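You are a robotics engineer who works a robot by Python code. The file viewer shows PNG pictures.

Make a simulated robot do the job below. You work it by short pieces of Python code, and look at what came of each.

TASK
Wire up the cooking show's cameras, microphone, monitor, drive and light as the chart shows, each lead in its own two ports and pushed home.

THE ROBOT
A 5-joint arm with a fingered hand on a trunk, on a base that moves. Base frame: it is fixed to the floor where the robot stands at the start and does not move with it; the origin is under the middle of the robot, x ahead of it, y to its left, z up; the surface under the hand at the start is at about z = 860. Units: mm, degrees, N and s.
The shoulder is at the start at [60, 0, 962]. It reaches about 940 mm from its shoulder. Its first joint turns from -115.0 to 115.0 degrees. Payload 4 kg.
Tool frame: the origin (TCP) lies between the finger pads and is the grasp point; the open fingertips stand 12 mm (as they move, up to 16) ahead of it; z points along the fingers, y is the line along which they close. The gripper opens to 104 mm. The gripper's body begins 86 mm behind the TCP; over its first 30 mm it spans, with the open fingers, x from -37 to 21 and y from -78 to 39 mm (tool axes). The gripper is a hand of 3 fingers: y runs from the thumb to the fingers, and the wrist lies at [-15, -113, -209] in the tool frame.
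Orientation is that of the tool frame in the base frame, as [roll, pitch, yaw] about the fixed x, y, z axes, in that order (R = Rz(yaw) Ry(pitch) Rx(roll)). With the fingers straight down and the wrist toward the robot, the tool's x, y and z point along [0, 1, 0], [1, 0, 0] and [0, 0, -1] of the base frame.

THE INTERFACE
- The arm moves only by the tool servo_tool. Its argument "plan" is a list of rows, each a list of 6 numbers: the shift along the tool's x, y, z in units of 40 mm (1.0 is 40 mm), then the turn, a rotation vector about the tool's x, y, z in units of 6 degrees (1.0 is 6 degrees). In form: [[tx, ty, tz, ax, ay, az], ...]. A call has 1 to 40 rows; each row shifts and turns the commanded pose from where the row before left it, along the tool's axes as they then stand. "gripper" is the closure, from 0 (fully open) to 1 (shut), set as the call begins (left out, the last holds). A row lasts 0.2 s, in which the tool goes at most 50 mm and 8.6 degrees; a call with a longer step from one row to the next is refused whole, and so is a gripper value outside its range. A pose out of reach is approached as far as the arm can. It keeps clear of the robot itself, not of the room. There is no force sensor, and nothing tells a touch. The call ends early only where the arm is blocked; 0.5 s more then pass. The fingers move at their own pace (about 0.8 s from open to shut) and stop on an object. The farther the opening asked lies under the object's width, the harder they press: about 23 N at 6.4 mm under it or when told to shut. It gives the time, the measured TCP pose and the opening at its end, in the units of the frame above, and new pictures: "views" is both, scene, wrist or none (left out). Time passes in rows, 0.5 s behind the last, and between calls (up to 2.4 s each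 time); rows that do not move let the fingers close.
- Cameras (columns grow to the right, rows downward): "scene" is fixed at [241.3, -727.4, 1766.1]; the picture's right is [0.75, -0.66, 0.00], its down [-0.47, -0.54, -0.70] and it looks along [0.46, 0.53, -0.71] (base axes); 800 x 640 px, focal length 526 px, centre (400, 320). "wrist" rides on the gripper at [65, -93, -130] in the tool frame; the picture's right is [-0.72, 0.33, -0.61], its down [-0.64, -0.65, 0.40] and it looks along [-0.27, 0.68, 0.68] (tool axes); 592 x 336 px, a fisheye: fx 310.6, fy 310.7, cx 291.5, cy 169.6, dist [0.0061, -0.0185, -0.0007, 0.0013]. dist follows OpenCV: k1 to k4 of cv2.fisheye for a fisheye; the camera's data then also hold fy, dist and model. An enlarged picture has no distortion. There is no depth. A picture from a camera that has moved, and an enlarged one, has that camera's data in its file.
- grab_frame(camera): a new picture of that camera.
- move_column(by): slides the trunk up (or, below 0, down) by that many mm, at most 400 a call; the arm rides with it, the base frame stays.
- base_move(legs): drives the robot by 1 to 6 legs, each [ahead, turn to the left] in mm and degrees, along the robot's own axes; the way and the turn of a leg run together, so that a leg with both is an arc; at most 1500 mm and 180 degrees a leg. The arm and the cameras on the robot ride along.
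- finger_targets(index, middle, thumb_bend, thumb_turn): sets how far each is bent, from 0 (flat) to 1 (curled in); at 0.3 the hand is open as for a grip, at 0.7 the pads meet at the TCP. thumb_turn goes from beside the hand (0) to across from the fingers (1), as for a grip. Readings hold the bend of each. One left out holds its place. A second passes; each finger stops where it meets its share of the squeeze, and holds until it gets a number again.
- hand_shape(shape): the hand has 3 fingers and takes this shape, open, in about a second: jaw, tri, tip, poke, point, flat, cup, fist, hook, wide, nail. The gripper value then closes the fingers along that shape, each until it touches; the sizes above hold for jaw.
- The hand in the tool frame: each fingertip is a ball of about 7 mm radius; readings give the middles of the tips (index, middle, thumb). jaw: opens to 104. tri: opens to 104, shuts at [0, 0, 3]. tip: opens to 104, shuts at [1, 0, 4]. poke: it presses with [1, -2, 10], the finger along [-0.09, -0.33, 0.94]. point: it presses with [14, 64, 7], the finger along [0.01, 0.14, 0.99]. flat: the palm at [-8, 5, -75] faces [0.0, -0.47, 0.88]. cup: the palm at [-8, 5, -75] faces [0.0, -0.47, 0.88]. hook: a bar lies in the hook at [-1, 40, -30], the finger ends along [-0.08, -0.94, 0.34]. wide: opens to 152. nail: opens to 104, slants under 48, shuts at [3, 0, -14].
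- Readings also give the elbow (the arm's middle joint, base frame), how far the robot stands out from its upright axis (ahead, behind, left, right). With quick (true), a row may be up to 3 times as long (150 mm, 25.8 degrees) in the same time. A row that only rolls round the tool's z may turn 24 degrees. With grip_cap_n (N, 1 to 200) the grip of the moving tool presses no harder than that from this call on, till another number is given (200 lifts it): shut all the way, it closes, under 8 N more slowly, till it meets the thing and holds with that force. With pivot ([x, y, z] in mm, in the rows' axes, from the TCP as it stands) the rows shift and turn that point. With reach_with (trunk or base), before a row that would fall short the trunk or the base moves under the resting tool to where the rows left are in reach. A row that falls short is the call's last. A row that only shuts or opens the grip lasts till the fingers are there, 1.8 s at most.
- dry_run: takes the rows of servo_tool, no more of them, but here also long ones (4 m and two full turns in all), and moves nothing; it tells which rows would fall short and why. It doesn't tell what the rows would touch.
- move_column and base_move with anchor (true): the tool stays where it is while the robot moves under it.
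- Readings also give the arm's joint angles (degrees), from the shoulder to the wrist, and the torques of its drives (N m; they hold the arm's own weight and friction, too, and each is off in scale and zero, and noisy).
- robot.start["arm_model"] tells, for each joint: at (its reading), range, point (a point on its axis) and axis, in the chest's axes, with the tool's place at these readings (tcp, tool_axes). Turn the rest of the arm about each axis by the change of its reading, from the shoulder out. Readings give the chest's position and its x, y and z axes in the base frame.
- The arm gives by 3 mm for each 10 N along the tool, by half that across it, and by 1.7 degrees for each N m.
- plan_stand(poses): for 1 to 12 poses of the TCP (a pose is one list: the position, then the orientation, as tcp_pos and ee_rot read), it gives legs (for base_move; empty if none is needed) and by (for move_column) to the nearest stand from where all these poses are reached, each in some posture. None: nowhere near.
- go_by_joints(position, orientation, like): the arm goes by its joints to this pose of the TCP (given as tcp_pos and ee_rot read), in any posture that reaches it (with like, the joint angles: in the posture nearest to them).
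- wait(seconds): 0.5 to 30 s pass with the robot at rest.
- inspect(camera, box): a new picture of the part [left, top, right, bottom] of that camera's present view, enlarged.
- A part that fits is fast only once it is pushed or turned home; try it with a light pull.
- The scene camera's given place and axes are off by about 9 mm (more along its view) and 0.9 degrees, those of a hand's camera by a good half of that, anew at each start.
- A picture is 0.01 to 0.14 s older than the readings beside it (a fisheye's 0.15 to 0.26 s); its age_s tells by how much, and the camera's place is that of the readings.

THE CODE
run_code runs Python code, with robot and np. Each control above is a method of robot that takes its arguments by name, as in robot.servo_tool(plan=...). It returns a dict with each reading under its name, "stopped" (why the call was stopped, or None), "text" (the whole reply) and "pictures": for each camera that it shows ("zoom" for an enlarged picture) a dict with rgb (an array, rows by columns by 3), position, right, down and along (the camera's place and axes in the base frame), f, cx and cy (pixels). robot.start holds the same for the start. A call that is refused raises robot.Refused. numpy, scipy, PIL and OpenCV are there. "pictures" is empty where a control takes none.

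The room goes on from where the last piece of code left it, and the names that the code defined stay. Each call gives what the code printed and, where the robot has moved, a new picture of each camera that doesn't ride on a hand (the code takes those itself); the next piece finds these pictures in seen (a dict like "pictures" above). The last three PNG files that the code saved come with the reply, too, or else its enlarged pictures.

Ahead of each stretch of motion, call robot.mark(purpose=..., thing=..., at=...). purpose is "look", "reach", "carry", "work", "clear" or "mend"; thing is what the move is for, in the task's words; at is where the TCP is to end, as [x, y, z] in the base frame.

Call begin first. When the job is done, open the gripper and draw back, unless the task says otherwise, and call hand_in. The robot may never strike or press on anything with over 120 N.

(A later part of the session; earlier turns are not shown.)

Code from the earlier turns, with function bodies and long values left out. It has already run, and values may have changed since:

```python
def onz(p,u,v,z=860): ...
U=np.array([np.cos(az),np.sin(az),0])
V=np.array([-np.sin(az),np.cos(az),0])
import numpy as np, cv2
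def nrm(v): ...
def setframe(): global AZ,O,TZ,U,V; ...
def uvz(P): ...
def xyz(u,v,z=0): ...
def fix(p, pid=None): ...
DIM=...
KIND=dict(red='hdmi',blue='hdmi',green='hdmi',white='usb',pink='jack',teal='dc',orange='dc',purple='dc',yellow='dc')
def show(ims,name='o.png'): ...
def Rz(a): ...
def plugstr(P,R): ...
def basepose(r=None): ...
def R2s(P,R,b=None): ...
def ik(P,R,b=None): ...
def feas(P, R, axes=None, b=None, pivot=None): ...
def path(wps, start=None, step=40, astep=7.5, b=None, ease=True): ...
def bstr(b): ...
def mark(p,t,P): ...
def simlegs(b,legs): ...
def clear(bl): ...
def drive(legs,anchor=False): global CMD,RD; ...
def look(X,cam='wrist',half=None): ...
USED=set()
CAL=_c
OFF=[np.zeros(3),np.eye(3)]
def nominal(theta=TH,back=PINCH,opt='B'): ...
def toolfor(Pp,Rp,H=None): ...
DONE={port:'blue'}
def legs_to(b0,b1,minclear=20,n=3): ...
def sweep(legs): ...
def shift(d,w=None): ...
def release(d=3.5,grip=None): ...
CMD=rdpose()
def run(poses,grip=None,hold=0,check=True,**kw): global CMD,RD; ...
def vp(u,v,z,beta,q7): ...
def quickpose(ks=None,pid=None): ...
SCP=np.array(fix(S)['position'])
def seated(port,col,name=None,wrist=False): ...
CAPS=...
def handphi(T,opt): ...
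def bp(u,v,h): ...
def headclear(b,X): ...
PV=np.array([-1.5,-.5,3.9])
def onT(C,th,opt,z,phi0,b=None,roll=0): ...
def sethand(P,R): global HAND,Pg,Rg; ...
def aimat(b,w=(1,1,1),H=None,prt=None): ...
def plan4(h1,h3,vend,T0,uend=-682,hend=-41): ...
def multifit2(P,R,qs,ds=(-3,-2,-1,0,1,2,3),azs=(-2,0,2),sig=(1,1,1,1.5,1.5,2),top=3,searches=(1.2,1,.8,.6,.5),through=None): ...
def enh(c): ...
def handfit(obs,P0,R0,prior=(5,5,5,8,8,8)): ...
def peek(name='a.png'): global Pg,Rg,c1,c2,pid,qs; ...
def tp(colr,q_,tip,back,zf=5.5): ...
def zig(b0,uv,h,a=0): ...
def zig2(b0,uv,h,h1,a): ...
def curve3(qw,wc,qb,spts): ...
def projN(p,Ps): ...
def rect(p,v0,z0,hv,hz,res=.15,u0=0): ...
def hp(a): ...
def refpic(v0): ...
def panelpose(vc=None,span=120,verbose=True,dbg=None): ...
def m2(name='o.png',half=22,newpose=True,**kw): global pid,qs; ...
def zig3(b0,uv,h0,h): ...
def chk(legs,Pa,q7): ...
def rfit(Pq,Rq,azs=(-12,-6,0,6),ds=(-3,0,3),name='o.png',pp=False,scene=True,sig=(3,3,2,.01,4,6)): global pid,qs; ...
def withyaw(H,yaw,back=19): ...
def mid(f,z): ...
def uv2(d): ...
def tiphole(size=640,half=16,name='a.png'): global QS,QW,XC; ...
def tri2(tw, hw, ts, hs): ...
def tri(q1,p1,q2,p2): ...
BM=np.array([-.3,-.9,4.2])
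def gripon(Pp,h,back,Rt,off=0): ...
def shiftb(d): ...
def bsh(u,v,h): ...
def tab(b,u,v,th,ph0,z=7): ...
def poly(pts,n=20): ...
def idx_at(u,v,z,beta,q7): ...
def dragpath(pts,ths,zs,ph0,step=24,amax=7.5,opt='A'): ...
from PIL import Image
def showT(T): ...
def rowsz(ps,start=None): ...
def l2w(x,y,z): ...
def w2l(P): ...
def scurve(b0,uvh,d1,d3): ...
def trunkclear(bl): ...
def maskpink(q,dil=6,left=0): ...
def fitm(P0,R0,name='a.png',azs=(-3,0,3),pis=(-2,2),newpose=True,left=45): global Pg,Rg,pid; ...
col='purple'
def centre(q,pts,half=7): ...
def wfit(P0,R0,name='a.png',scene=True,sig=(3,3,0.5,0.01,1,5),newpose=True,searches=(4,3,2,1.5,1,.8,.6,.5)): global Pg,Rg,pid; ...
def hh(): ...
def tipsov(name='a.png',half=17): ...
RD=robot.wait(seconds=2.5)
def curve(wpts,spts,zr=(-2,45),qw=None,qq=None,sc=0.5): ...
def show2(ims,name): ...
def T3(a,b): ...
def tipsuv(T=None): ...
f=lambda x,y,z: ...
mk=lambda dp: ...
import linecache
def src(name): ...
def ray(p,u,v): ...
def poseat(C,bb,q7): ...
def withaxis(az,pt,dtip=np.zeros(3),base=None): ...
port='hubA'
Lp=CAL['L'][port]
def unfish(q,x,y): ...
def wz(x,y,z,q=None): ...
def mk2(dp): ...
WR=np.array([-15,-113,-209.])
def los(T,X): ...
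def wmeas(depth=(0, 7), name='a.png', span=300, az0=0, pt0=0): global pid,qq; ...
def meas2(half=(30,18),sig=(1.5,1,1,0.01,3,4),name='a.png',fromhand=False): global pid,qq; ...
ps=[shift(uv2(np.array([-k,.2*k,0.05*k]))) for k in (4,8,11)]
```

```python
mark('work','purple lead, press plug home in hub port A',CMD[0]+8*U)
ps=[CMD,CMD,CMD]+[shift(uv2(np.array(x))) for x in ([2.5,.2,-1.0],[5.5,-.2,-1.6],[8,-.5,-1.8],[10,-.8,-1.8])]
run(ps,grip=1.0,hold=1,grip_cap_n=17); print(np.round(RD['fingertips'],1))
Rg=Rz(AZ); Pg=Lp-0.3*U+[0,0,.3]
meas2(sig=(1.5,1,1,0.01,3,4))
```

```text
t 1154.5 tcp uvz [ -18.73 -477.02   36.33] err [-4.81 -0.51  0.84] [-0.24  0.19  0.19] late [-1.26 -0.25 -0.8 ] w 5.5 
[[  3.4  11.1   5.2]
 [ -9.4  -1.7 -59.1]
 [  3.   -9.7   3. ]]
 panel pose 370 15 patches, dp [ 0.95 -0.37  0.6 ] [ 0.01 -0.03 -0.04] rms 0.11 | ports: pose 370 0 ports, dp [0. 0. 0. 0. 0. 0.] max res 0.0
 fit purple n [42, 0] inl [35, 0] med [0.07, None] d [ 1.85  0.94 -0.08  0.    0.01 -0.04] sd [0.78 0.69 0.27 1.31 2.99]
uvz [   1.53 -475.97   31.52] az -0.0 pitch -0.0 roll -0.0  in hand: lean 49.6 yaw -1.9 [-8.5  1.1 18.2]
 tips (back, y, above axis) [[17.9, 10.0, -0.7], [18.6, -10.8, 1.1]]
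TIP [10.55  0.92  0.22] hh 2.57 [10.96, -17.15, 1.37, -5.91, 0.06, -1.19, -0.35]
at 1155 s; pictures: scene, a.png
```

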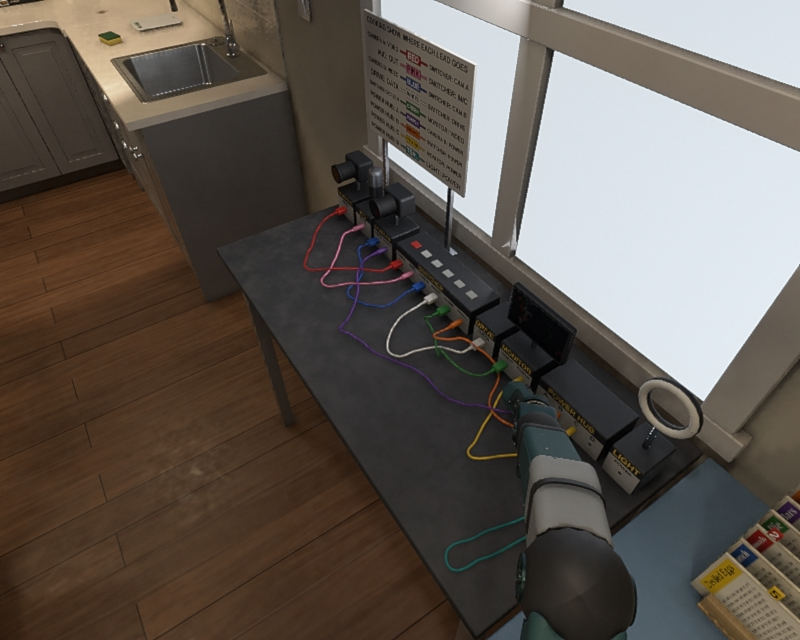

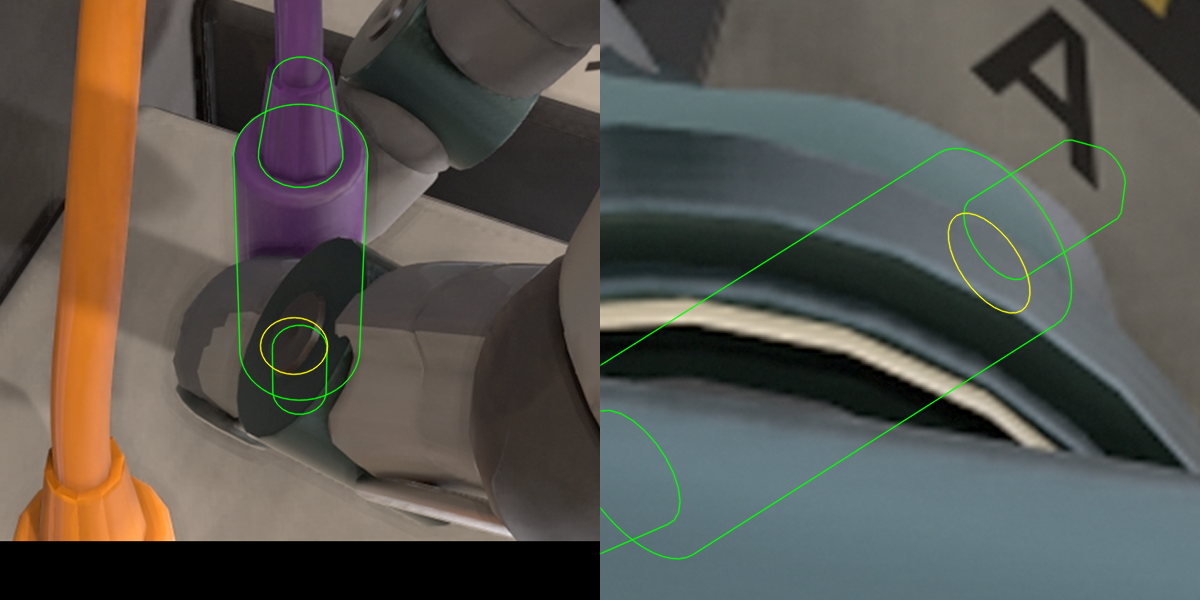

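```python
mark('work','purple lead, light pull at hub port A',CMD[0]-10*U)
ps=[shift(uv2(np.array([-k,.1*k,0.08*k]))) for k in (4,8,11)]
run(ps,hold=0,grip_cap_n=9); print(np.round(RD['fingertips'],1),RD['joint torques'])
release(2.0,grip=.78)
meas2(sig=(1.5,1,1,0.01,3,4))
```

```text
t 1155.6 tcp uvz [ -21.6  -476.4    34.99] err [ 3.32 -0.87 -1.35] [-0.16  0.16 -0.04] late [-0.6  -0.21 -2.04] w 4.5 
[[  0.3   9.    5.2]
 [ -9.4  -1.7 -59.1]
 [  0.3 -11.    3.4]] [-3.66, -16.9, 1.28, -4.04, 0.04, -0.22, -0.03]
t 1156.5 tcp uvz [ -22.25 -475.4    35.73] err [ 0.67  0.13 -0.62] [-0.06 -0.11 -0.04] late [ 0.14  0.89 -1.61] w 19.7 
 panel pose 371 13 patches, dp [-0.35 -1.37  1.43] [-0.03 -0.02  0.08] rms 0.09 | ports: pose 371 0 ports, dp [0. 0. 0. 0. 0. 0.] max res 0.0
 fit purple n [40, 17] inl [34, 14] med [0.07, 0.06] d [-1.88 -1.35  1.08  0.    2.79  0.82] sd [0.16 0.12 0.11 0.48 0.44]
uvz [  -0.37 -477.11   31.87] az 0.8 pitch -2.8 roll 0.0  in hand: lean 52.6 yaw -0.9 [-10.3  -0.8  20.4]
 tips (back, y, above axis) [[18.8, 20.5, 1.5], [19.8, -19.1, 2.7]]
TIP [ 8.63 -0.09  0.12] hh 1.60 [-0.02, -16.35, 1.2, -4.71, 0.08, -0.54, -0.11]
at 1156 s; pictures: scene, a.png
```

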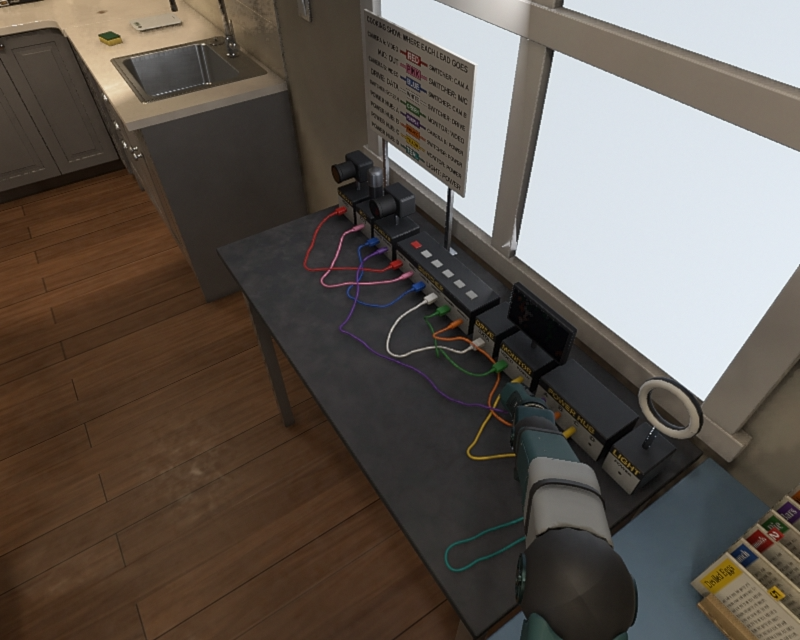

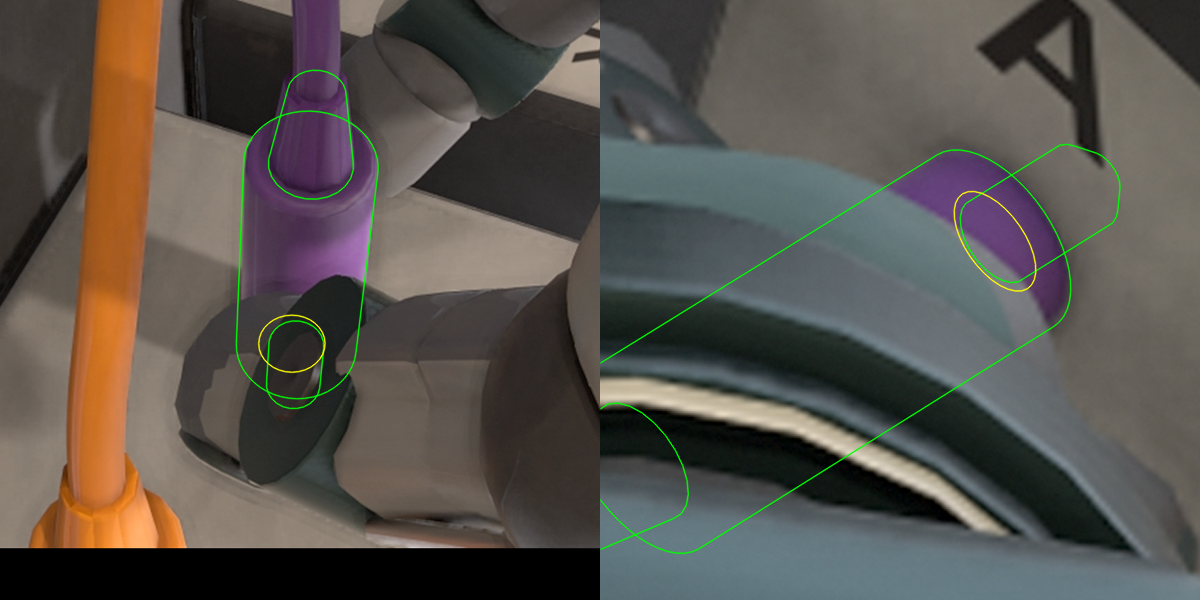

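```python
print(uvz(SCP),bstr(basepose()))
Hn=nominal(49,16,'A')
def aimT(b,H,prt):
    X=CAL['L'][prt]; T=toolfor(X-9*U,Rz(AZ),H); piv=H[0]+9*H[1][:,0]
    return feas(*T,axes=[U,.15*V,[0,0,.15]],pivot=piv,b=b)
def los2(T,X):
    W=T[0]+T[1]@WR; dv=nrm(SCP-X); r=W-X; r=r-(r@dv)*dv; e1=nrm(np.cross([0,0,1],dv)); e2=np.cross(dv,e1)
    return np.round([r@e1,-r@e2])
print('ref',los2(CMD,Lp))
for u,v,h in [(-607,-1034,48),(-600,-1140,48),(-600,-1180,48),(-600,-1220,48),(-640,-1220,80),(-640,-1220,105),(-600,-1180,20),(-600,-1260,48)]:
    b=bp(u,v,h); s='%d %d %d clear %d trunk %d head %d %d %d'%(u,v,h,clear([b]),trunkclear([b]),headclear(b,CAL['L']['hubD']),headclear(b,CAL['L']['light']),headclear(b,xyz(-170,-630,0)))
    for prt in ('hubD','light'):
        T=aimT(b,Hn,prt); k=ik(*T,b=b); s+=' | %s beta %.0f D%d los %s'%(prt,k['beta'],k['D'],los2(T,CAL['L'][prt]))
    T=onT(xyz(-172,-640,0)[:2],50,'A',5,0,b); k=ik(*T,b=b); s+=' | teal phi %.0f J4 %d los %s'%(handphi(T,'A'),k['q'][2],los2(T,xyz(-160,-640,6)))
    print(s)
```

```text
[-574.75 -830.68  905.35] u -608 v -1035 head 48.5 z 1076
ref [ 5. 64.]
-607 -1034 48 clear 54 trunk 65 head 193 190 182 | hubD beta 51 D499 los [ 7. 59.] | light beta 47 D470 los [ 9. 53.] | teal phi -0 J4 133 los [ 33. 111.]
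-600 -1140 48 clear 126 trunk 58 head 256 254 249 | hubD beta 58 D545 los [38. 79.] | light beta 54 D510 los [40. 68.] | teal phi 8 J4 119 los [ 57. 105.]
-600 -1180 48 clear 159 trunk 58 head 281 280 276 | hubD beta 62 D566 los [50. 87.] | light beta 56 D529 los [52. 74.] | teal phi 10 J4 113 los [ 64. 102.]
-600 -1220 48 clear 191 trunk 58 head 306 305 303 | hubD beta 65 D588 los [61. 95.] | light beta 59 D550 los [63. 80.] | teal phi 12 J4 106 los [ 71. 100.]
-640 -1220 80 clear 208 trunk 129 head 382 380 379 | hubD beta 58 D641 los [37. 78.] | light beta 54 D604 los [41. 68.] | teal phi 6 J4 99 los [ 54. 106.]
-640 -1220 105 clear 192 trunk 94 head 385 383 383 | hubD beta 57 D664 los [31. 74.] | light beta 53 D628 los [36. 66.] | teal phi 5 J4 94 los [ 49. 107.]
-600 -1180 20 clear 146 trunk 54 head 176 174 163 | hubD beta 65 D565 los [61. 96.] | light beta 59 D527 los [63. 80.] | teal phi 12 J4 111 los [72. 99.]
-600 -1260 48 clear 226 trunk 58 head 331 331 330 | hubD beta 68 D612 los [ 72. 105.] | light beta 62 D571 los [75. 87.] | teal phi 14 J4 98 los [76. 98.]
at 1156 s; pictures: none, as the robot has not moved
```

```python
bb,q7,_,_=R2s(*CMD)
w1=vp(-36,-476,60,bb,q7); w2=vp(-110,-475,105,bb-2,q7+3); w3=vp(-195,-470,140,55,-60)
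mark('clear','purple lead, plug in hub port A',w3[0])
ps=path([w1,w2,w3],step=32); run(ps,hold=1)
ims=[]
for p_,c_ in (('hubA','purple'),('camB_power','purple'),('hubB','orange'),('hubC','yellow')): ims+=seated(p_,c_)
show(ims,'a.png')
b0=basepose(); cands=[]
for tg in [(-600,-1200,48),(-610,-1205,60),(-600,-1190,30),(-625,-1215,70)]:
  for d1 in (-40,-80,-120,-160):
    for d3 in (0.1,40,80,120):
        l=scurve(b0,tg,d1,d3); bl=simlegs(b0,l); cands.append((round(sum(abs(d)+5*abs(a) for d,a in l)),tg,l,round(clear(bl[1:])),round(trunkclear(bl))))
for c in sorted(cands,key=lambda c:c[0])[:8]: print(c)
for tg in [(-600,-1200,48),(-610,-1205,60),(-600,-1190,30)]: print(tg); r=legs_to(b0,bp(*tg),minclear=25)
```

```text
t 1158.7 tcp uvz [-193.27 -468.62  138.2 ] err [ 1.73  1.38 -1.8 ] [-0.11  0.13  0.02] late [ 0.62  1.65 -1.33] w 25.5 
hubA purple uvz [   0.13 -476.86   31.15] az -0.5 pitch -1.7 roll -0.0
camB_power purple uvz [  0.04 106.73  31.29] az 0.2 pitch -0.6 roll 0.0
hubB orange uvz [   0.12 -516.84   31.3 ] az 0.3 pitch -0.5 roll 0.0
hubC yellow uvz [  -0.52 -557.12   31.36] az 1.3 pitch 0.9 roll -0.0
(480, (-625, -1215, 70), [[-40.0, 40.4], [-143.9, 0.0], [0.1, -18.8]], 57, 67)
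(536, (-625, -1215, 70), [[-80.0, 45.7], [-106.9, 0.0], [0.1, -24.2]], 59, 67)
(539, (-625, -1215, 70), [[-40.0, 38.3], [-183.3, 0.0], [40.0, -16.8]], 57, 67)
(575, (-610, -1205, 60), [[-40.0, 45.9], [-133.8, 0.0], [0.1, -34.4]], 57, 67)
(587, (-625, -1215, 70), [[-80.0, 42.8], [-146.2, 0.0], [40.0, -21.3]], 59, 67)
(602, (-625, -1215, 70), [[-40.0, 36.7], [-222.8, 0.0], [80.0, -15.1]], 57, 67)
(608, (-625, -1215, 70), [[-120.0, 52.5], [-69.9, 0.0], [0.1, -31.0]], 60, 67)
(614, (-610, -1205, 60), [[-40.0, 42.0], [-171.9, 0.0], [40.0, -30.5]], 57, 67)
(-600, -1200, 48)
  [[0.0, 44.3], [-165.5, 0.0], [0.0, -44.7]] clear 33
  [[0.0, 46.8], [-165.5, -5.0], [0.0, -42.2]] clear 31
  [[0.0, 41.8], [-165.5, 5.0], [0.0, -47.2]] clear 34
(-610, -1205, 60)
  [[0.0, 40.8], [-170.3, 0.0], [0.0, -29.3]] clear 35
  [[0.0, 43.3], [-170.3, -5.0], [0.0, -26.8]] clear 35
  [[0.0, 38.3], [-170.3, 5.0], [0.0, -31.8]] clear 38
(-600, -1190, 30)
  [[0.0, 44.4], [-155.5, 0.0], [0.0, -62.9]] clear 33
  [[0.0, 46.9], [-155.5, -5.0], [0.0, -60.4]] clear 31
  [[0.0, 41.9], [-155.5, 5.0], [0.0, -65.4]] clear 35
at 1159 s; pictures: scene, a.png
```

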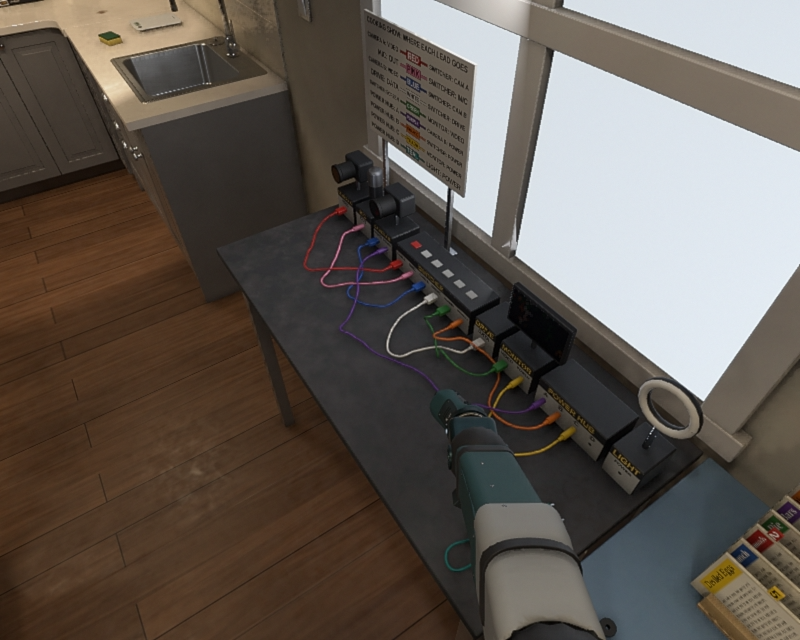

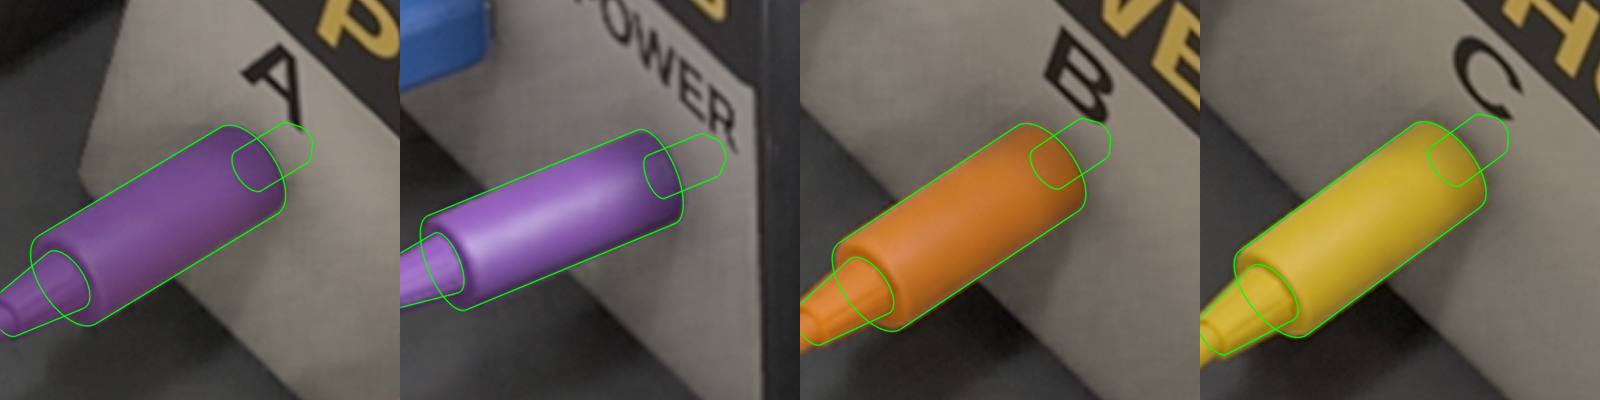

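```python
legs=scurve(b0,(-603,-1212,56),-40,0.1); legs[2][0]=0; print(legs,clear(simlegs(b0,legs)[1:]),trunkclear(simlegs(b0,legs))); sweep(legs)
col='teal'; port='light'; Lp=CAL['L'][port]
mark('reach','teal lead, plug for the light',xyz(-175,-645,8))
drive(legs); OFF[0]*=0; OFF[1]=np.eye(3)
qs=fix(look(xyz(-200,-630,0),'scene',half=85)); Image.fromarray(qs['rgb']).save('a.png')
pid=quickpose()
qwf=fix(robot.grab_frame(camera='wrist')['pictures']['wrist'],pid)
Image.fromarray(qwf['rgb']).resize((1184,672),Image.LANCZOS).save('c.png')
```

```text
[[-40.0, 48.2], [-141.3, 0.0], [0, -40.7]] 56.414920101478444 66.50038155287638
 sweep [[-195.0, -470.0, 140.0], [-471.0, -368.0, 140.0], [-765.0, -388.0, 140.0], [-757.0, -458.0, 140.0], [-749.0, -528.0, 140.0], [-502.0, -520.0, 140.0], [-268.0, -598.0, 140.0]]
t 1168.0 planned u -603 v -1212 head 56.0 z 1076 | got u -608 v -1210 head 62.6 z 1075 | clear 55 tcp [-346.23 -560.37  139.54] STOP:stopped in leg 3: the robot was blocked (the scanner: something stands in the base's way); the commanded pose is now the measured one
 pose 372 0 ports, dp [0. 0. 0. 0. 0. 0.] max res 0.0
at 1168 s; pictures: scene, a.png, c.png
```

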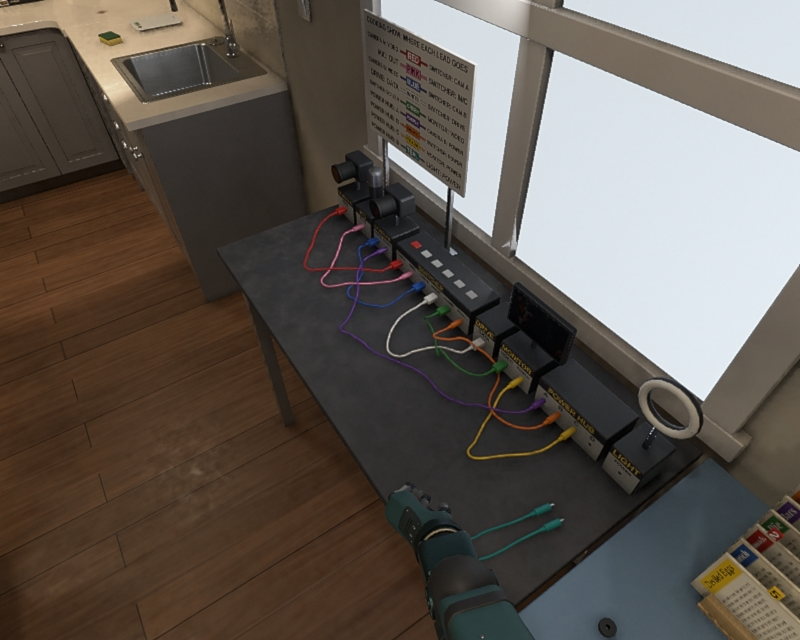

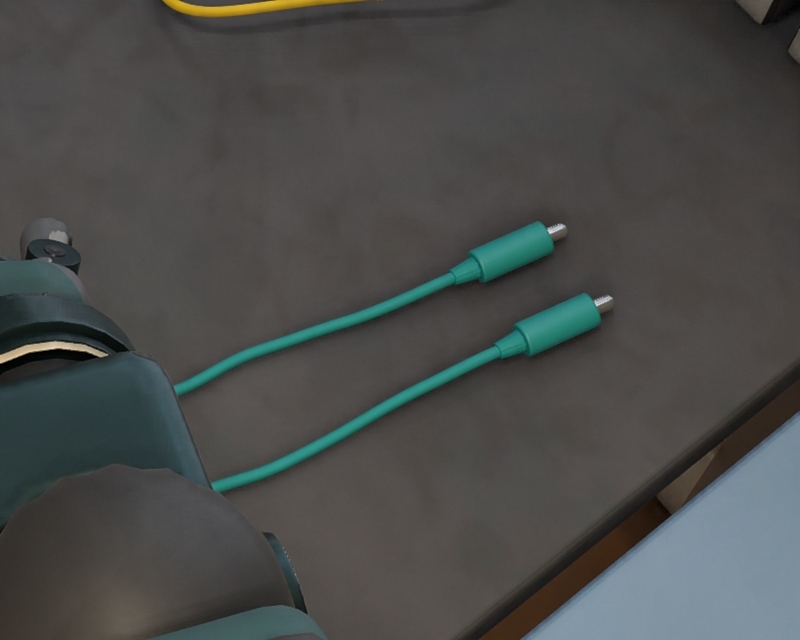

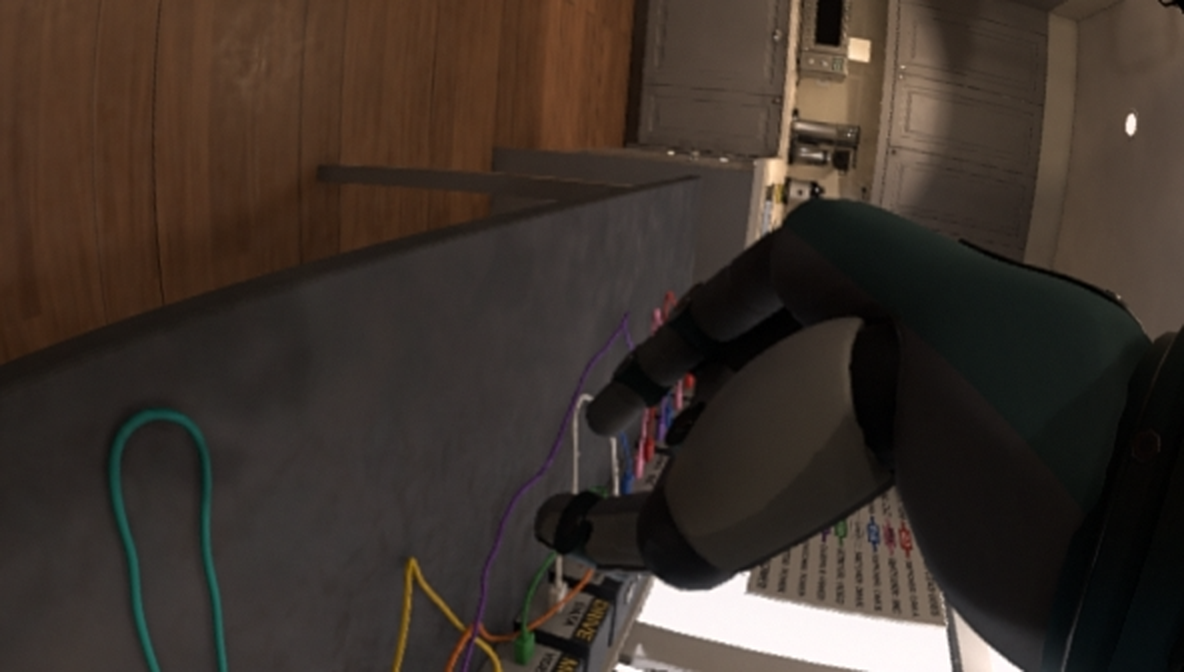

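```python
print(RD['text'][:600]); print(bstr(basepose()))
PT2,RT2,ov2=tp('teal',qs,(567,230),(476,267),zf=6)
PT1,RT1,ov1=tp('teal',qs,(612,301),(522,340),zf=6)
show([ov1,ov2],'a.png')
print('inner',[uvz(onz(qs,*p,TZ+2.2)).round().tolist() for p in [(450,279),(400,300),(350,321),(300,336),(250,353),(210,374),(178,390)]])
print('outer',[uvz(onz(qs,*p,TZ+2.2)).round().tolist() for p in [(495,352),(440,378),(390,405),(340,434),(290,461),(250,477),(215,486)]])
print('loop',[uvz(wz(*p,2.2)).round().tolist() for p in [(222,660),(210,560),(206,470),(190,425),(155,414),(122,435),(116,490),(135,580),(152,660)]])
print(DIM[KIND['teal']],KIND['teal'])
for P_,R_ in ((PT1,RT1),(PT2,RT2)):
    for l_ in (40,45,50): print(l_,handphi(onT((P_-16*R_[:,0])[:2],l_,'A',7,0),'A').round(1),end=' | ')
    print()
```

```text
time: 1168.0
tcp_pos: [506.3, -503.2, 1000.3]
ee_rot: [-178.4, 45.1, -163.2]
gripper_width: 25.5
shape: tip
bend: [0.6, 0.93, 0.61, 1.0]
fingertips: [[-0.4, 18.8, 4.1], [-8.4, -3.5, -47.7], [-0.2, -19.9, 2.8]]
joint angles: [-8.0, 24.5, 0.0, 107.2, 0.0, -6.6, -60.0]
joint torques: [-0.31, -12.35, 1.18, -4.76, 0.06, -0.61, -0.08]
elbow: [270.2, -901.9, 1369.7]
trunk travel left (down, up): [-589.0, 401.0]
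robot x, y, heading: [151.2, -1107.5, 54.1]
stands out: [721.0, 286.0, 326.0, 326.0]
chest position: [150.9, -1106.8, 1075.4]
chest axes: [[0.5868, 0.8097, 0.0], [-0.8097, 0.5868, -0.0001], [-
u -608 v -1210 head 62.6 z 1075
teal uvz [-135.8  -636.71    5.63] az -10.5 pitch -1.4 roll 0.0
teal uvz [-141.31 -666.11    5.61] az -10.7 pitch -1.5 roll 0.0
inner [[-175.0, -628.0, 2.0], [-196.0, -624.0, 2.0], [-216.0, -619.0, 2.0], [-235.0, -614.0, 2.0], [-254.0, -608.0, 2.0], [-271.0, -606.0, 2.0], [-285.0, -604.0, 2.0]]
outer [[-180.0, -657.0, 2.0], [-203.0, -653.0, 2.0], [-225.0, -650.0, 2.0], [-247.0, -648.0, 2.0], [-268.0, -645.0, 2.0], [-283.0, -642.0, 2.0], [-295.0, -637.0, 2.0]]
loop [[-228.0, -614.0, 2.0], [-277.0, -602.0, 2.0], [-314.0, -593.0, 2.0], [-334.0, -596.0, 2.0], [-344.0, -610.0, 2.0], [-342.0, -625.0, 2.0], [-325.0, -633.0, 2.0], [-290.0, -637.0, 2.0], [-253.0, -645.0, 2.0]]
{'L': 29.6, 'W': 12.0, 'H': 12.0, 'tl': 9, 'tw': 5.5, 'th': 5.5} dc
40 1.9 | 45 4.8 | 50 7.3 | 
40 3.1 | 45 6.0 | 50 8.5 |
at 1168 s; pictures: a.png
```

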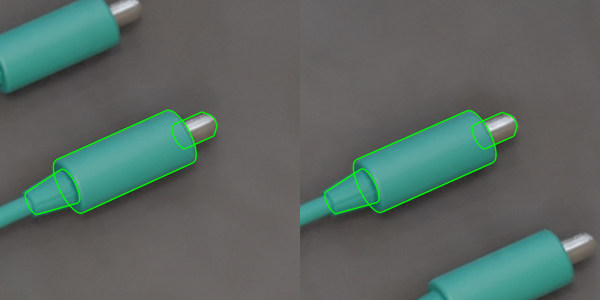

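```python
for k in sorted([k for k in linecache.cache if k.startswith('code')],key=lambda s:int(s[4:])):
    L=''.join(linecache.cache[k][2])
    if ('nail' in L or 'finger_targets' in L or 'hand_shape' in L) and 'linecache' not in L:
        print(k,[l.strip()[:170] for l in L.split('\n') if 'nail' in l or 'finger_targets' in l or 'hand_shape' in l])
print(CAPS)
print(robot.start['text'][:1500] if 'text' in robot.start else robot.start.keys())
```

```text
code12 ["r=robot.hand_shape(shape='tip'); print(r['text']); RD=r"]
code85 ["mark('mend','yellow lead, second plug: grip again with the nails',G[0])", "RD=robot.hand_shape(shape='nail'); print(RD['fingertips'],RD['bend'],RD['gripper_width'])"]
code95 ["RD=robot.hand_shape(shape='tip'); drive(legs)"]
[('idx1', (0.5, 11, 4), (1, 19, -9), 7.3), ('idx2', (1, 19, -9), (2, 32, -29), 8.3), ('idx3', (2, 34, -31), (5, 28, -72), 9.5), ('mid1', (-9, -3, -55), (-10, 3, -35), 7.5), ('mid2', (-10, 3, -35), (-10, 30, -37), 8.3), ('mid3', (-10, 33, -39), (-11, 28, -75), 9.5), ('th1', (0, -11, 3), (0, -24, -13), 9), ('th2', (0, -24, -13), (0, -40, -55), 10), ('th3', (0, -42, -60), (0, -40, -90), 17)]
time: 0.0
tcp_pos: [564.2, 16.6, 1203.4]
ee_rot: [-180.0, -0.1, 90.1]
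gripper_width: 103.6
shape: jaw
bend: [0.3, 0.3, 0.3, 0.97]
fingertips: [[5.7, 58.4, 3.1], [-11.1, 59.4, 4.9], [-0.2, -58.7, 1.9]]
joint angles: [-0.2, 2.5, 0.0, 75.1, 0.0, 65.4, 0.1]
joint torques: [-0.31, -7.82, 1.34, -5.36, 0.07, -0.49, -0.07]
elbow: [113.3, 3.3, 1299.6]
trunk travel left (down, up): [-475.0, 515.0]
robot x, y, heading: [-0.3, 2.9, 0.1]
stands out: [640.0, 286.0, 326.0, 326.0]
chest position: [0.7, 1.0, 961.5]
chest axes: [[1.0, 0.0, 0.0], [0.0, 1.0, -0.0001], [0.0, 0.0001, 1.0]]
at 1168 s; pictures: none, as the robot has not moved
```

```python
ph=7.5; yv=Rz(AZ+ph)[:,1]
C0=(PT1-14*RT1[:,0]-5.0*yv)[:2]
Tp=onT(C0,51,'A',30,ph); showT(Tp)
bb,q7,_,_=R2s(*Tp); a=uvz(Tp[0])
w1=vp(a[0]-50,a[1]+22,78,bb-2,q7)
ps=path([w1,Tp],step=30); print(rowsz(ps))
mark('reach','teal lead, plug for the light',onT(C0,51,'A',7,ph)[0])
run(ps,grip=.80,hold=3)
pid=panelpose(vc=-560,span=160)
wfit(PT1,RT1,sig=(3,3,1,0.01,.5,3),newpose=False); print(tipsuv())
```

```text
tcp [-158. -668.   31.] D 458 ok True q [ 11.  38. 110. -28. -64.] beta 60 cam [-287. -780.   64.] z [ 0.77  0.1  -0.63] y [-0.13  0.99 -0.  ] x [-0.62 -0.08 -0.78]
(array([0.9, 2. , 2.1, 2.1, 2.1, 2.1, 2.1, 2. , 2. , 0.6]), array([13.9, 27.9, 27.9, 27.9, 27.9, 27.9, 27.8, 27.8, 27.9,  8.4]))
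t 1170.7 tcp uvz [-158.91 -667.99   30.55] err [-0.5   0.49 -0.74] [ 0.01  0.13 -0.03] late [-1.89 -1.22 -1.39] w 19.3 
 panel pose 373 5 patches, dp [ 0.41 -1.47  1.9 ] [ 0.03 -0.03 -0.02] rms 0.21 | ports: pose 373 1 ports, dp [ 0.42 -0.59  1.72  0.02 -0.08 -0.03] max res 0.1
 fit teal n [72, 18] inl [70, 18] med [0.13, 0.08] d [-0.47 -0.32  0.55  0.   -0.4   0.98] sd [0.13 0.16 0.07 0.3  0.75]
uvz [-141.76 -666.09    6.28] az -9.7 pitch -1.1 roll 0.0  in hand: lean 52.0 yaw -16.9 [ 9.6  1.2 29.7]
 tips (back, y, above axis) [[18.8, 17.2, 23.5], [8.6, -20.4, 23.6]]
 tips apart 37.6 [-0.53, -14.23, 1.28, -3.8, 0.05, -0.6, -0.11]
[array([-156.3, -648.1,   29.5]), array([-152.4, -685.5,   29.7])]
at 1171 s; pictures: scene, a.png
```

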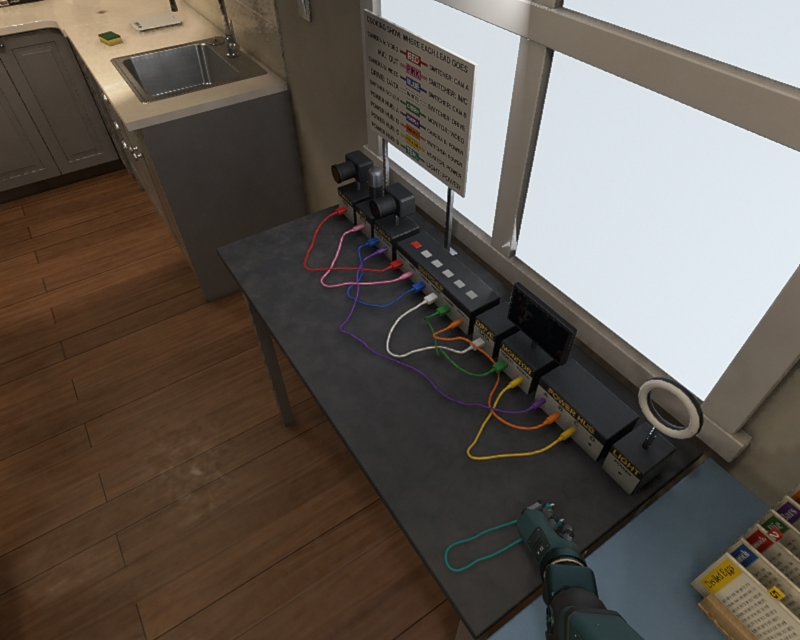

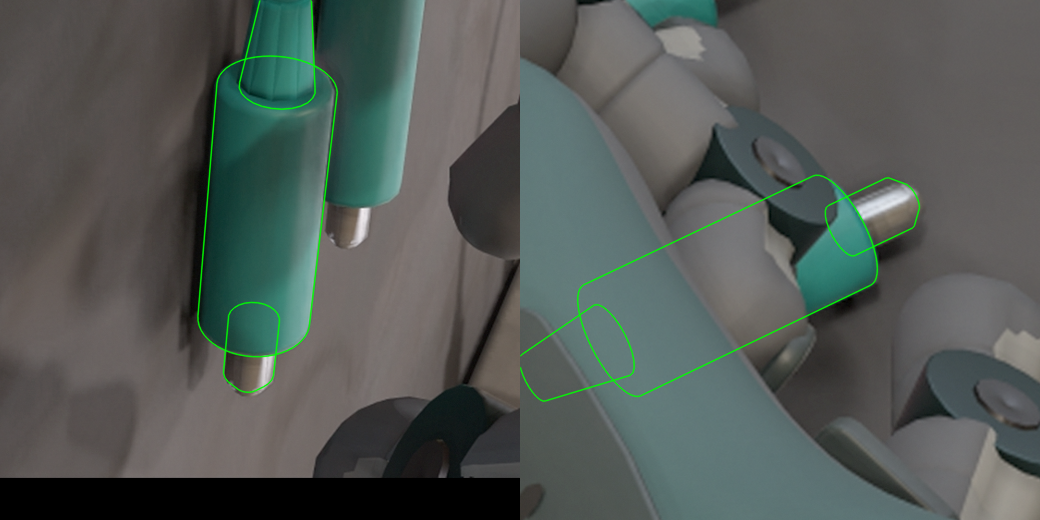

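```python
for n in ['run','path','onT','hh','tipsuv','wfit','m2','meas2','sethand','aimpose','release','mk','mk2','poseat','withaxis','seated','handphi','leanfor','feas','vp','shift','uv2','nbclear','panelpose']:
    try:
        src(n)
    except Exception as e: print(n,e)
```

```text
at 1171 s; pictures: none, as the robot has not moved
```

```python
r=src('run'); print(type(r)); 
for n in ['run','path','onT','hh','tipsuv','wfit','m2','meas2','sethand','aimpose','release','mk','mk2','poseat','withaxis','seated','handphi','leanfor','feas','vp','shift','uv2','nbclear','panelpose']:
    try:
        print(src(n))
    except Exception as e: print(n,e)
```

```text
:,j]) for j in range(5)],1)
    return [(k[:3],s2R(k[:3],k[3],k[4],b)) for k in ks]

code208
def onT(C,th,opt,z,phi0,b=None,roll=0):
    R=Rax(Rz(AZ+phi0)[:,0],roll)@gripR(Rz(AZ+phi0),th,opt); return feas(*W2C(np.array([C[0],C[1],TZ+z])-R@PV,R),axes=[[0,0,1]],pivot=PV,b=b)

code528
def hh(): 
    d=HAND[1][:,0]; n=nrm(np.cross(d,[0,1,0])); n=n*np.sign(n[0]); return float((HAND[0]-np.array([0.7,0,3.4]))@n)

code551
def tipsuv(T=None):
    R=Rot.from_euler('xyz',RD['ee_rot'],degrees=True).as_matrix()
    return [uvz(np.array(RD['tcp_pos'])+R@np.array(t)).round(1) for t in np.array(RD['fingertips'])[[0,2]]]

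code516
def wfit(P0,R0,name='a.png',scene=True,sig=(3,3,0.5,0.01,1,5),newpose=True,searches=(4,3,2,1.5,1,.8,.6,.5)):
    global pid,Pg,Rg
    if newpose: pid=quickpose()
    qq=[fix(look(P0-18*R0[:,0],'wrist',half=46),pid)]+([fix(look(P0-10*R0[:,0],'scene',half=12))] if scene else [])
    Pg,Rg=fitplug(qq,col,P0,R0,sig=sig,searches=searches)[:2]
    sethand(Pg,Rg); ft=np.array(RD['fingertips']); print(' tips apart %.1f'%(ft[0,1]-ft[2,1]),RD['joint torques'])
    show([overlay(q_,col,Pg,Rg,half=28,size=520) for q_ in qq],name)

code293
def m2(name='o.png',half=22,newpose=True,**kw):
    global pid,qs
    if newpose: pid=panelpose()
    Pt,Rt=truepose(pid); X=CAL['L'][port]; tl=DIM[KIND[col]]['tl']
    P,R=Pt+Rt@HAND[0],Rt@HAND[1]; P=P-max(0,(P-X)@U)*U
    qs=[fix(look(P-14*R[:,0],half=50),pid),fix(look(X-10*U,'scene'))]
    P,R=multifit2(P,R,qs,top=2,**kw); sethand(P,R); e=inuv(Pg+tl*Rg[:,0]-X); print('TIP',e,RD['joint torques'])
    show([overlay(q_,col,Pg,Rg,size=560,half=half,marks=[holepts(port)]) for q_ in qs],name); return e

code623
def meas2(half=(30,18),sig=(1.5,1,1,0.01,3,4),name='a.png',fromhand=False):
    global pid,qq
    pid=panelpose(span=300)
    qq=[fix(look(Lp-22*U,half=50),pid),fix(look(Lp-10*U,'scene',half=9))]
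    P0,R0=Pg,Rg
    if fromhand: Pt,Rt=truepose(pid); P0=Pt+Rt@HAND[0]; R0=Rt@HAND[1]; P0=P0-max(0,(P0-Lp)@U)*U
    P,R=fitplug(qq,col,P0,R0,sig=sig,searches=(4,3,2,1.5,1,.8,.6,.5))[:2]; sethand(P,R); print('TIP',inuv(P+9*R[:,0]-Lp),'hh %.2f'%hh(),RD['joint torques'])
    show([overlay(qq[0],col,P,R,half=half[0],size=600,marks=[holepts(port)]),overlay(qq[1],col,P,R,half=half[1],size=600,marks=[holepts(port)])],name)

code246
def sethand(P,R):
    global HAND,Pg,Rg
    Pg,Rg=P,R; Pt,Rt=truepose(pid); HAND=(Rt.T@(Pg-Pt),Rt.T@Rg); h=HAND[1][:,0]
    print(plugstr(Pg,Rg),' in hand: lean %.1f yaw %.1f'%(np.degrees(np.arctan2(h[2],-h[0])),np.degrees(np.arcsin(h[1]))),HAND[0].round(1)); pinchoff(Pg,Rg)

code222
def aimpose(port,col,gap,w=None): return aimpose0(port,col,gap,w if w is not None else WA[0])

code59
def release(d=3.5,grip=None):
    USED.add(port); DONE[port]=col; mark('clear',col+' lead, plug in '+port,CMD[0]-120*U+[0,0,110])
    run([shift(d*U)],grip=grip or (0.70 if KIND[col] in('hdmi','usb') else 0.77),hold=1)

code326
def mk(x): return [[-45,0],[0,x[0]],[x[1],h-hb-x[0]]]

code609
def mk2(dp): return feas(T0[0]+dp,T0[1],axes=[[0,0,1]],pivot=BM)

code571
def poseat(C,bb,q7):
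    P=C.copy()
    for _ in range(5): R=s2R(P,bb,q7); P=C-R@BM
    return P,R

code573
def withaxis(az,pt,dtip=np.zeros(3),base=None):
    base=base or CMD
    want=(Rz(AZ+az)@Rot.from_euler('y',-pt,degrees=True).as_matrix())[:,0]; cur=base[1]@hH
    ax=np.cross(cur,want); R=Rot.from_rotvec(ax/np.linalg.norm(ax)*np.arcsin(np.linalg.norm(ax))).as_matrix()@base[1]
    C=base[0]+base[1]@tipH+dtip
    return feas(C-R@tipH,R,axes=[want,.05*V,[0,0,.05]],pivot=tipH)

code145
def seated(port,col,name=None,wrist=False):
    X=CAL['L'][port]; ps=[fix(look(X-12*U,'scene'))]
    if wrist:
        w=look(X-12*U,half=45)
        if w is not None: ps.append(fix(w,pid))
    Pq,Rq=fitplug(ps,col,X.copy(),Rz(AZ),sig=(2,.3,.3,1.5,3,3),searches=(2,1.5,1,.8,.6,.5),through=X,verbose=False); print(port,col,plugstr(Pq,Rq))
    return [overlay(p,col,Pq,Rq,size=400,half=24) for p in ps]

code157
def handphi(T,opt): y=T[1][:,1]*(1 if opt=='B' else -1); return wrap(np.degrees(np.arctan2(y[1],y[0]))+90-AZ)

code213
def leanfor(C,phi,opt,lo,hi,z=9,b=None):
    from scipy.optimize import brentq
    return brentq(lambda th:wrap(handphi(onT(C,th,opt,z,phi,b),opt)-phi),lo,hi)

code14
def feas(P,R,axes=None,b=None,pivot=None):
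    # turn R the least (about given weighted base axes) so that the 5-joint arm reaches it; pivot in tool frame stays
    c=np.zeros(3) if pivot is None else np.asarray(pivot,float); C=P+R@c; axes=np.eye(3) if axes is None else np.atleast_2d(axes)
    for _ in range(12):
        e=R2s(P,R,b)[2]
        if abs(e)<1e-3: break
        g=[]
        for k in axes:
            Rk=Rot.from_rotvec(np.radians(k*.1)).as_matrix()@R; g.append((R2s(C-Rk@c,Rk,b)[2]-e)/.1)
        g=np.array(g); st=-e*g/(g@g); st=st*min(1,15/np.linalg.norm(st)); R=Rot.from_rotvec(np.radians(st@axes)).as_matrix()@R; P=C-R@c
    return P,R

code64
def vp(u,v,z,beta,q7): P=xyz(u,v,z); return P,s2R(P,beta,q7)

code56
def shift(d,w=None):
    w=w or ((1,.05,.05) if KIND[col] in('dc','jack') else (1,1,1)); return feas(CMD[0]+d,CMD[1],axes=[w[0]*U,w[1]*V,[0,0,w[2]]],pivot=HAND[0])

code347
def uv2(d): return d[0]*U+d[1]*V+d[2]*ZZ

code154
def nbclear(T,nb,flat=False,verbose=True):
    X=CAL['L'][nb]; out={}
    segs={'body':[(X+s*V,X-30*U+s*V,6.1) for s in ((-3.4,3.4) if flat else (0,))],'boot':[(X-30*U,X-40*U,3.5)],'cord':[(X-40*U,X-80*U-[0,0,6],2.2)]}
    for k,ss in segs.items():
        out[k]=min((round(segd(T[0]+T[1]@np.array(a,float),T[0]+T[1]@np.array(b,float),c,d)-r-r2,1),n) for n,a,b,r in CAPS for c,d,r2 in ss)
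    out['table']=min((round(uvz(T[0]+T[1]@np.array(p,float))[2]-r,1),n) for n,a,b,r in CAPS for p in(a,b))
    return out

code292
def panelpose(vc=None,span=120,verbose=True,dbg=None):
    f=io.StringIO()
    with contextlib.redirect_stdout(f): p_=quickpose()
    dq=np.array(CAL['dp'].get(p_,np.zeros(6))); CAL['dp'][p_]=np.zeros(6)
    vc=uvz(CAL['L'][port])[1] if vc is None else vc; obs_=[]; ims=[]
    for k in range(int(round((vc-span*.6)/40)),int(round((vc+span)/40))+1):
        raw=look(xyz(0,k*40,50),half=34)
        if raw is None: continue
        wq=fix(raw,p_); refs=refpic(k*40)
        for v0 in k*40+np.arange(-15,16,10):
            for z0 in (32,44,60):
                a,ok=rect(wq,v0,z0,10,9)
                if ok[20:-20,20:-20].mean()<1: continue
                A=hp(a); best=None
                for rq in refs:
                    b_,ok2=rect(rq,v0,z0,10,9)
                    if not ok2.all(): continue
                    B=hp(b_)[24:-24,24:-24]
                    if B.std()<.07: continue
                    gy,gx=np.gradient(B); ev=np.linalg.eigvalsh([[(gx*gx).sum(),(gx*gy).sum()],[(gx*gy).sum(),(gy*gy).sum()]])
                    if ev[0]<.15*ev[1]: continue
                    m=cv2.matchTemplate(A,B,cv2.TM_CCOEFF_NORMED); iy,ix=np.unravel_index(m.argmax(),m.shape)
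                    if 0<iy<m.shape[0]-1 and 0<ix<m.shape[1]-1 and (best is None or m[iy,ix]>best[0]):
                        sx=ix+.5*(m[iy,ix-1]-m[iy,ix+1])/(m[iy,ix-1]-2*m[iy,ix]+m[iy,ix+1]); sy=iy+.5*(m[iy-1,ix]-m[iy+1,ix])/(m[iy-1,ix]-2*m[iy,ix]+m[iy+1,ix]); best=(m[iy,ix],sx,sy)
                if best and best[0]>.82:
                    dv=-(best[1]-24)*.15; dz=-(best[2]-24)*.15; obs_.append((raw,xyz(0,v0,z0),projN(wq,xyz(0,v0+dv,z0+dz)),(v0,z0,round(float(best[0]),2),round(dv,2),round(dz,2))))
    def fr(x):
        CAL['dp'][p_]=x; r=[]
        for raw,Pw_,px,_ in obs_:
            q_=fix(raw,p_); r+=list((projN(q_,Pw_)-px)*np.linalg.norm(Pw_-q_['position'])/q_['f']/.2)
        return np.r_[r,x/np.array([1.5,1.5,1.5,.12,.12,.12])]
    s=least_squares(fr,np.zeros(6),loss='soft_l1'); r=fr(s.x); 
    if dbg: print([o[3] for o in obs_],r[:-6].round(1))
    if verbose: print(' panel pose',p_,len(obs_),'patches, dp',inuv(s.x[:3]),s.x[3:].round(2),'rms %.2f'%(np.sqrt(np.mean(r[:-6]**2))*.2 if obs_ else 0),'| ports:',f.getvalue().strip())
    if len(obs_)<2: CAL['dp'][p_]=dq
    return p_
at 1171 s; pictures: none, as the robot has not moved
```

```python
for n in ['run','path','rowsz','mark','pivotpath','look','aimpose0','pinchoff','show','overlay']:
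    try: print(src(n))
    except Exception as e: print(n,e)
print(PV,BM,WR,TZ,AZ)
print(uvz(CMD[0]),R2s(*CMD),tipsuv())
print(plugstr(PT1,RT1),plugstr(PT2,RT2),plugstr(Pg,Rg))
print(uvz(np.r_[C0[:2],TZ]))
```

```text
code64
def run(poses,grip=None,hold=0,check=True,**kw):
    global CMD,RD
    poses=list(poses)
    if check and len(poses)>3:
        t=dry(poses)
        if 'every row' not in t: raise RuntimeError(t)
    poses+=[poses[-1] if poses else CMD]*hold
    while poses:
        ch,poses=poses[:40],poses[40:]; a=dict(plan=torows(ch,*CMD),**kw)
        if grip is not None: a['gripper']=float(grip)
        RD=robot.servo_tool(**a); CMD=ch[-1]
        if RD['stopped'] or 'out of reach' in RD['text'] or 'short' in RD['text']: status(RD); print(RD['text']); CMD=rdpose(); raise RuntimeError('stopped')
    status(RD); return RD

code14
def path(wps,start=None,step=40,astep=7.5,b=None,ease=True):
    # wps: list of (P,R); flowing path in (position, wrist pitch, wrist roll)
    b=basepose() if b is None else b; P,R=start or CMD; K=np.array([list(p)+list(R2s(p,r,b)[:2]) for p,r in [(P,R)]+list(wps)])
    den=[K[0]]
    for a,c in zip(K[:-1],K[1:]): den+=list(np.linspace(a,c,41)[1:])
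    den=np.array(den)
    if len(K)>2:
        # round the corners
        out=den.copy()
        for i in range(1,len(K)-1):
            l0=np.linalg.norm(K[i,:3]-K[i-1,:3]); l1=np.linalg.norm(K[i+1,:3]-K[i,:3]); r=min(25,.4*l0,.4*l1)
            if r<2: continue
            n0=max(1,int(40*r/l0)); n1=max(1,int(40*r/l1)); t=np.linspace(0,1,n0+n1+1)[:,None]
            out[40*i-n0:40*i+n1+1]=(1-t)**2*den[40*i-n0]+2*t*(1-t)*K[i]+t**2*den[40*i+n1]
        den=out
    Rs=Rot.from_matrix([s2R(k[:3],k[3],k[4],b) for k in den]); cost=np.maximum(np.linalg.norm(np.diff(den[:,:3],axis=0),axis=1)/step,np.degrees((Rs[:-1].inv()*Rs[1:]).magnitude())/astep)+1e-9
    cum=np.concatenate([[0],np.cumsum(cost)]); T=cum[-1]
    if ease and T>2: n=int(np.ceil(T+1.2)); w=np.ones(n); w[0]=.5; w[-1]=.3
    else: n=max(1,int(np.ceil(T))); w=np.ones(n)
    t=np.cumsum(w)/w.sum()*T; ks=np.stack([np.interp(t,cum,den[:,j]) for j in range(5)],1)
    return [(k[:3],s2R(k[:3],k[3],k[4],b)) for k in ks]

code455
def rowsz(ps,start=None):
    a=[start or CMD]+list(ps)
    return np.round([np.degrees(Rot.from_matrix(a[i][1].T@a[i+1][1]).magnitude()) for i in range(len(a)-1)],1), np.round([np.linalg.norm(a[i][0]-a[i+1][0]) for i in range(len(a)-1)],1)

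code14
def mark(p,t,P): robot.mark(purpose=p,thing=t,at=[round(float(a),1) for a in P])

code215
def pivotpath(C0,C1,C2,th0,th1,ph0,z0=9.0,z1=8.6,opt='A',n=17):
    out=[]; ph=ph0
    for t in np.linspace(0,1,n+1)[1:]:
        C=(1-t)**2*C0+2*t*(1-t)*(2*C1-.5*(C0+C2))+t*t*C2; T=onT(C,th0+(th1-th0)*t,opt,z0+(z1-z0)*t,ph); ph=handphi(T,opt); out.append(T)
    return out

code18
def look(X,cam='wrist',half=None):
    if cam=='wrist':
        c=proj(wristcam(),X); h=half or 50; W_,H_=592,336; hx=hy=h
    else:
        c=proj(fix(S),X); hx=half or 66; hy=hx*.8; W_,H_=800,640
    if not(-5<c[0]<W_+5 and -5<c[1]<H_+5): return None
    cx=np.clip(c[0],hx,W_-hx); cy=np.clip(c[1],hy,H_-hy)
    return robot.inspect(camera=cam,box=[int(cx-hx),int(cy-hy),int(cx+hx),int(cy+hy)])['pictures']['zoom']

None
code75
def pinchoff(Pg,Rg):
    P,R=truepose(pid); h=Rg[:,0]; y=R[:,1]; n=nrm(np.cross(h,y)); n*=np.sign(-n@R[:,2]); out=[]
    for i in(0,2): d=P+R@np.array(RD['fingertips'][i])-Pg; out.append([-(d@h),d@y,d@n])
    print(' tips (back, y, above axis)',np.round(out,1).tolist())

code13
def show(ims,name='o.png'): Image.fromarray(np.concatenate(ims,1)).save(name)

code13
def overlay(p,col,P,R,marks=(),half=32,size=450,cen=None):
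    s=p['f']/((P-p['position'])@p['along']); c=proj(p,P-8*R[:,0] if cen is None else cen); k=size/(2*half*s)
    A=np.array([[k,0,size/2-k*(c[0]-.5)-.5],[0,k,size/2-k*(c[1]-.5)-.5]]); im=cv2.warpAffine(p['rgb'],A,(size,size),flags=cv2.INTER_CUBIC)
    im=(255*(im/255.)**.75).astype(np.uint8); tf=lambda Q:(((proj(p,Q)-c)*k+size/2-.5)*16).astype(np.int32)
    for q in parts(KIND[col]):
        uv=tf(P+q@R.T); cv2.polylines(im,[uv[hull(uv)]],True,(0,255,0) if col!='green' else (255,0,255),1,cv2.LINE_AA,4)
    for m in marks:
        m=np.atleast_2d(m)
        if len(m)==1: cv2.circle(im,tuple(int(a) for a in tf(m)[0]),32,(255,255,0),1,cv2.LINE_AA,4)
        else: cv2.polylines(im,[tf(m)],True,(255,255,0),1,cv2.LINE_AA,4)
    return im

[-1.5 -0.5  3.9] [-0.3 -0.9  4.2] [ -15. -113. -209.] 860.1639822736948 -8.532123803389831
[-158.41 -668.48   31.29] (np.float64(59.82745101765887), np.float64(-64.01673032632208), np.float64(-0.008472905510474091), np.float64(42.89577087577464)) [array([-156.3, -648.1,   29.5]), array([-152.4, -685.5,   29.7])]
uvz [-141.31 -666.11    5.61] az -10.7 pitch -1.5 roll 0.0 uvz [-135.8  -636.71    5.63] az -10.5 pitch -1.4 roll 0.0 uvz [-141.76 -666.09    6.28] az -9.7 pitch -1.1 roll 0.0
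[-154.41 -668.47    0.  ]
at 1171 s; pictures: none, as the robot has not moved
```

```python
X=xyz(-160,-645,6)
a=look(X,'wrist',half=70); b=look(xyz(-170,-620,6),'scene',half=220)
from PIL import Image
Image.fromarray(a['rgb']).save('a.png'); Image.fromarray(b['rgb']).save('b.png')
```

```text
at 1171 s; pictures: a.png, b.png
```

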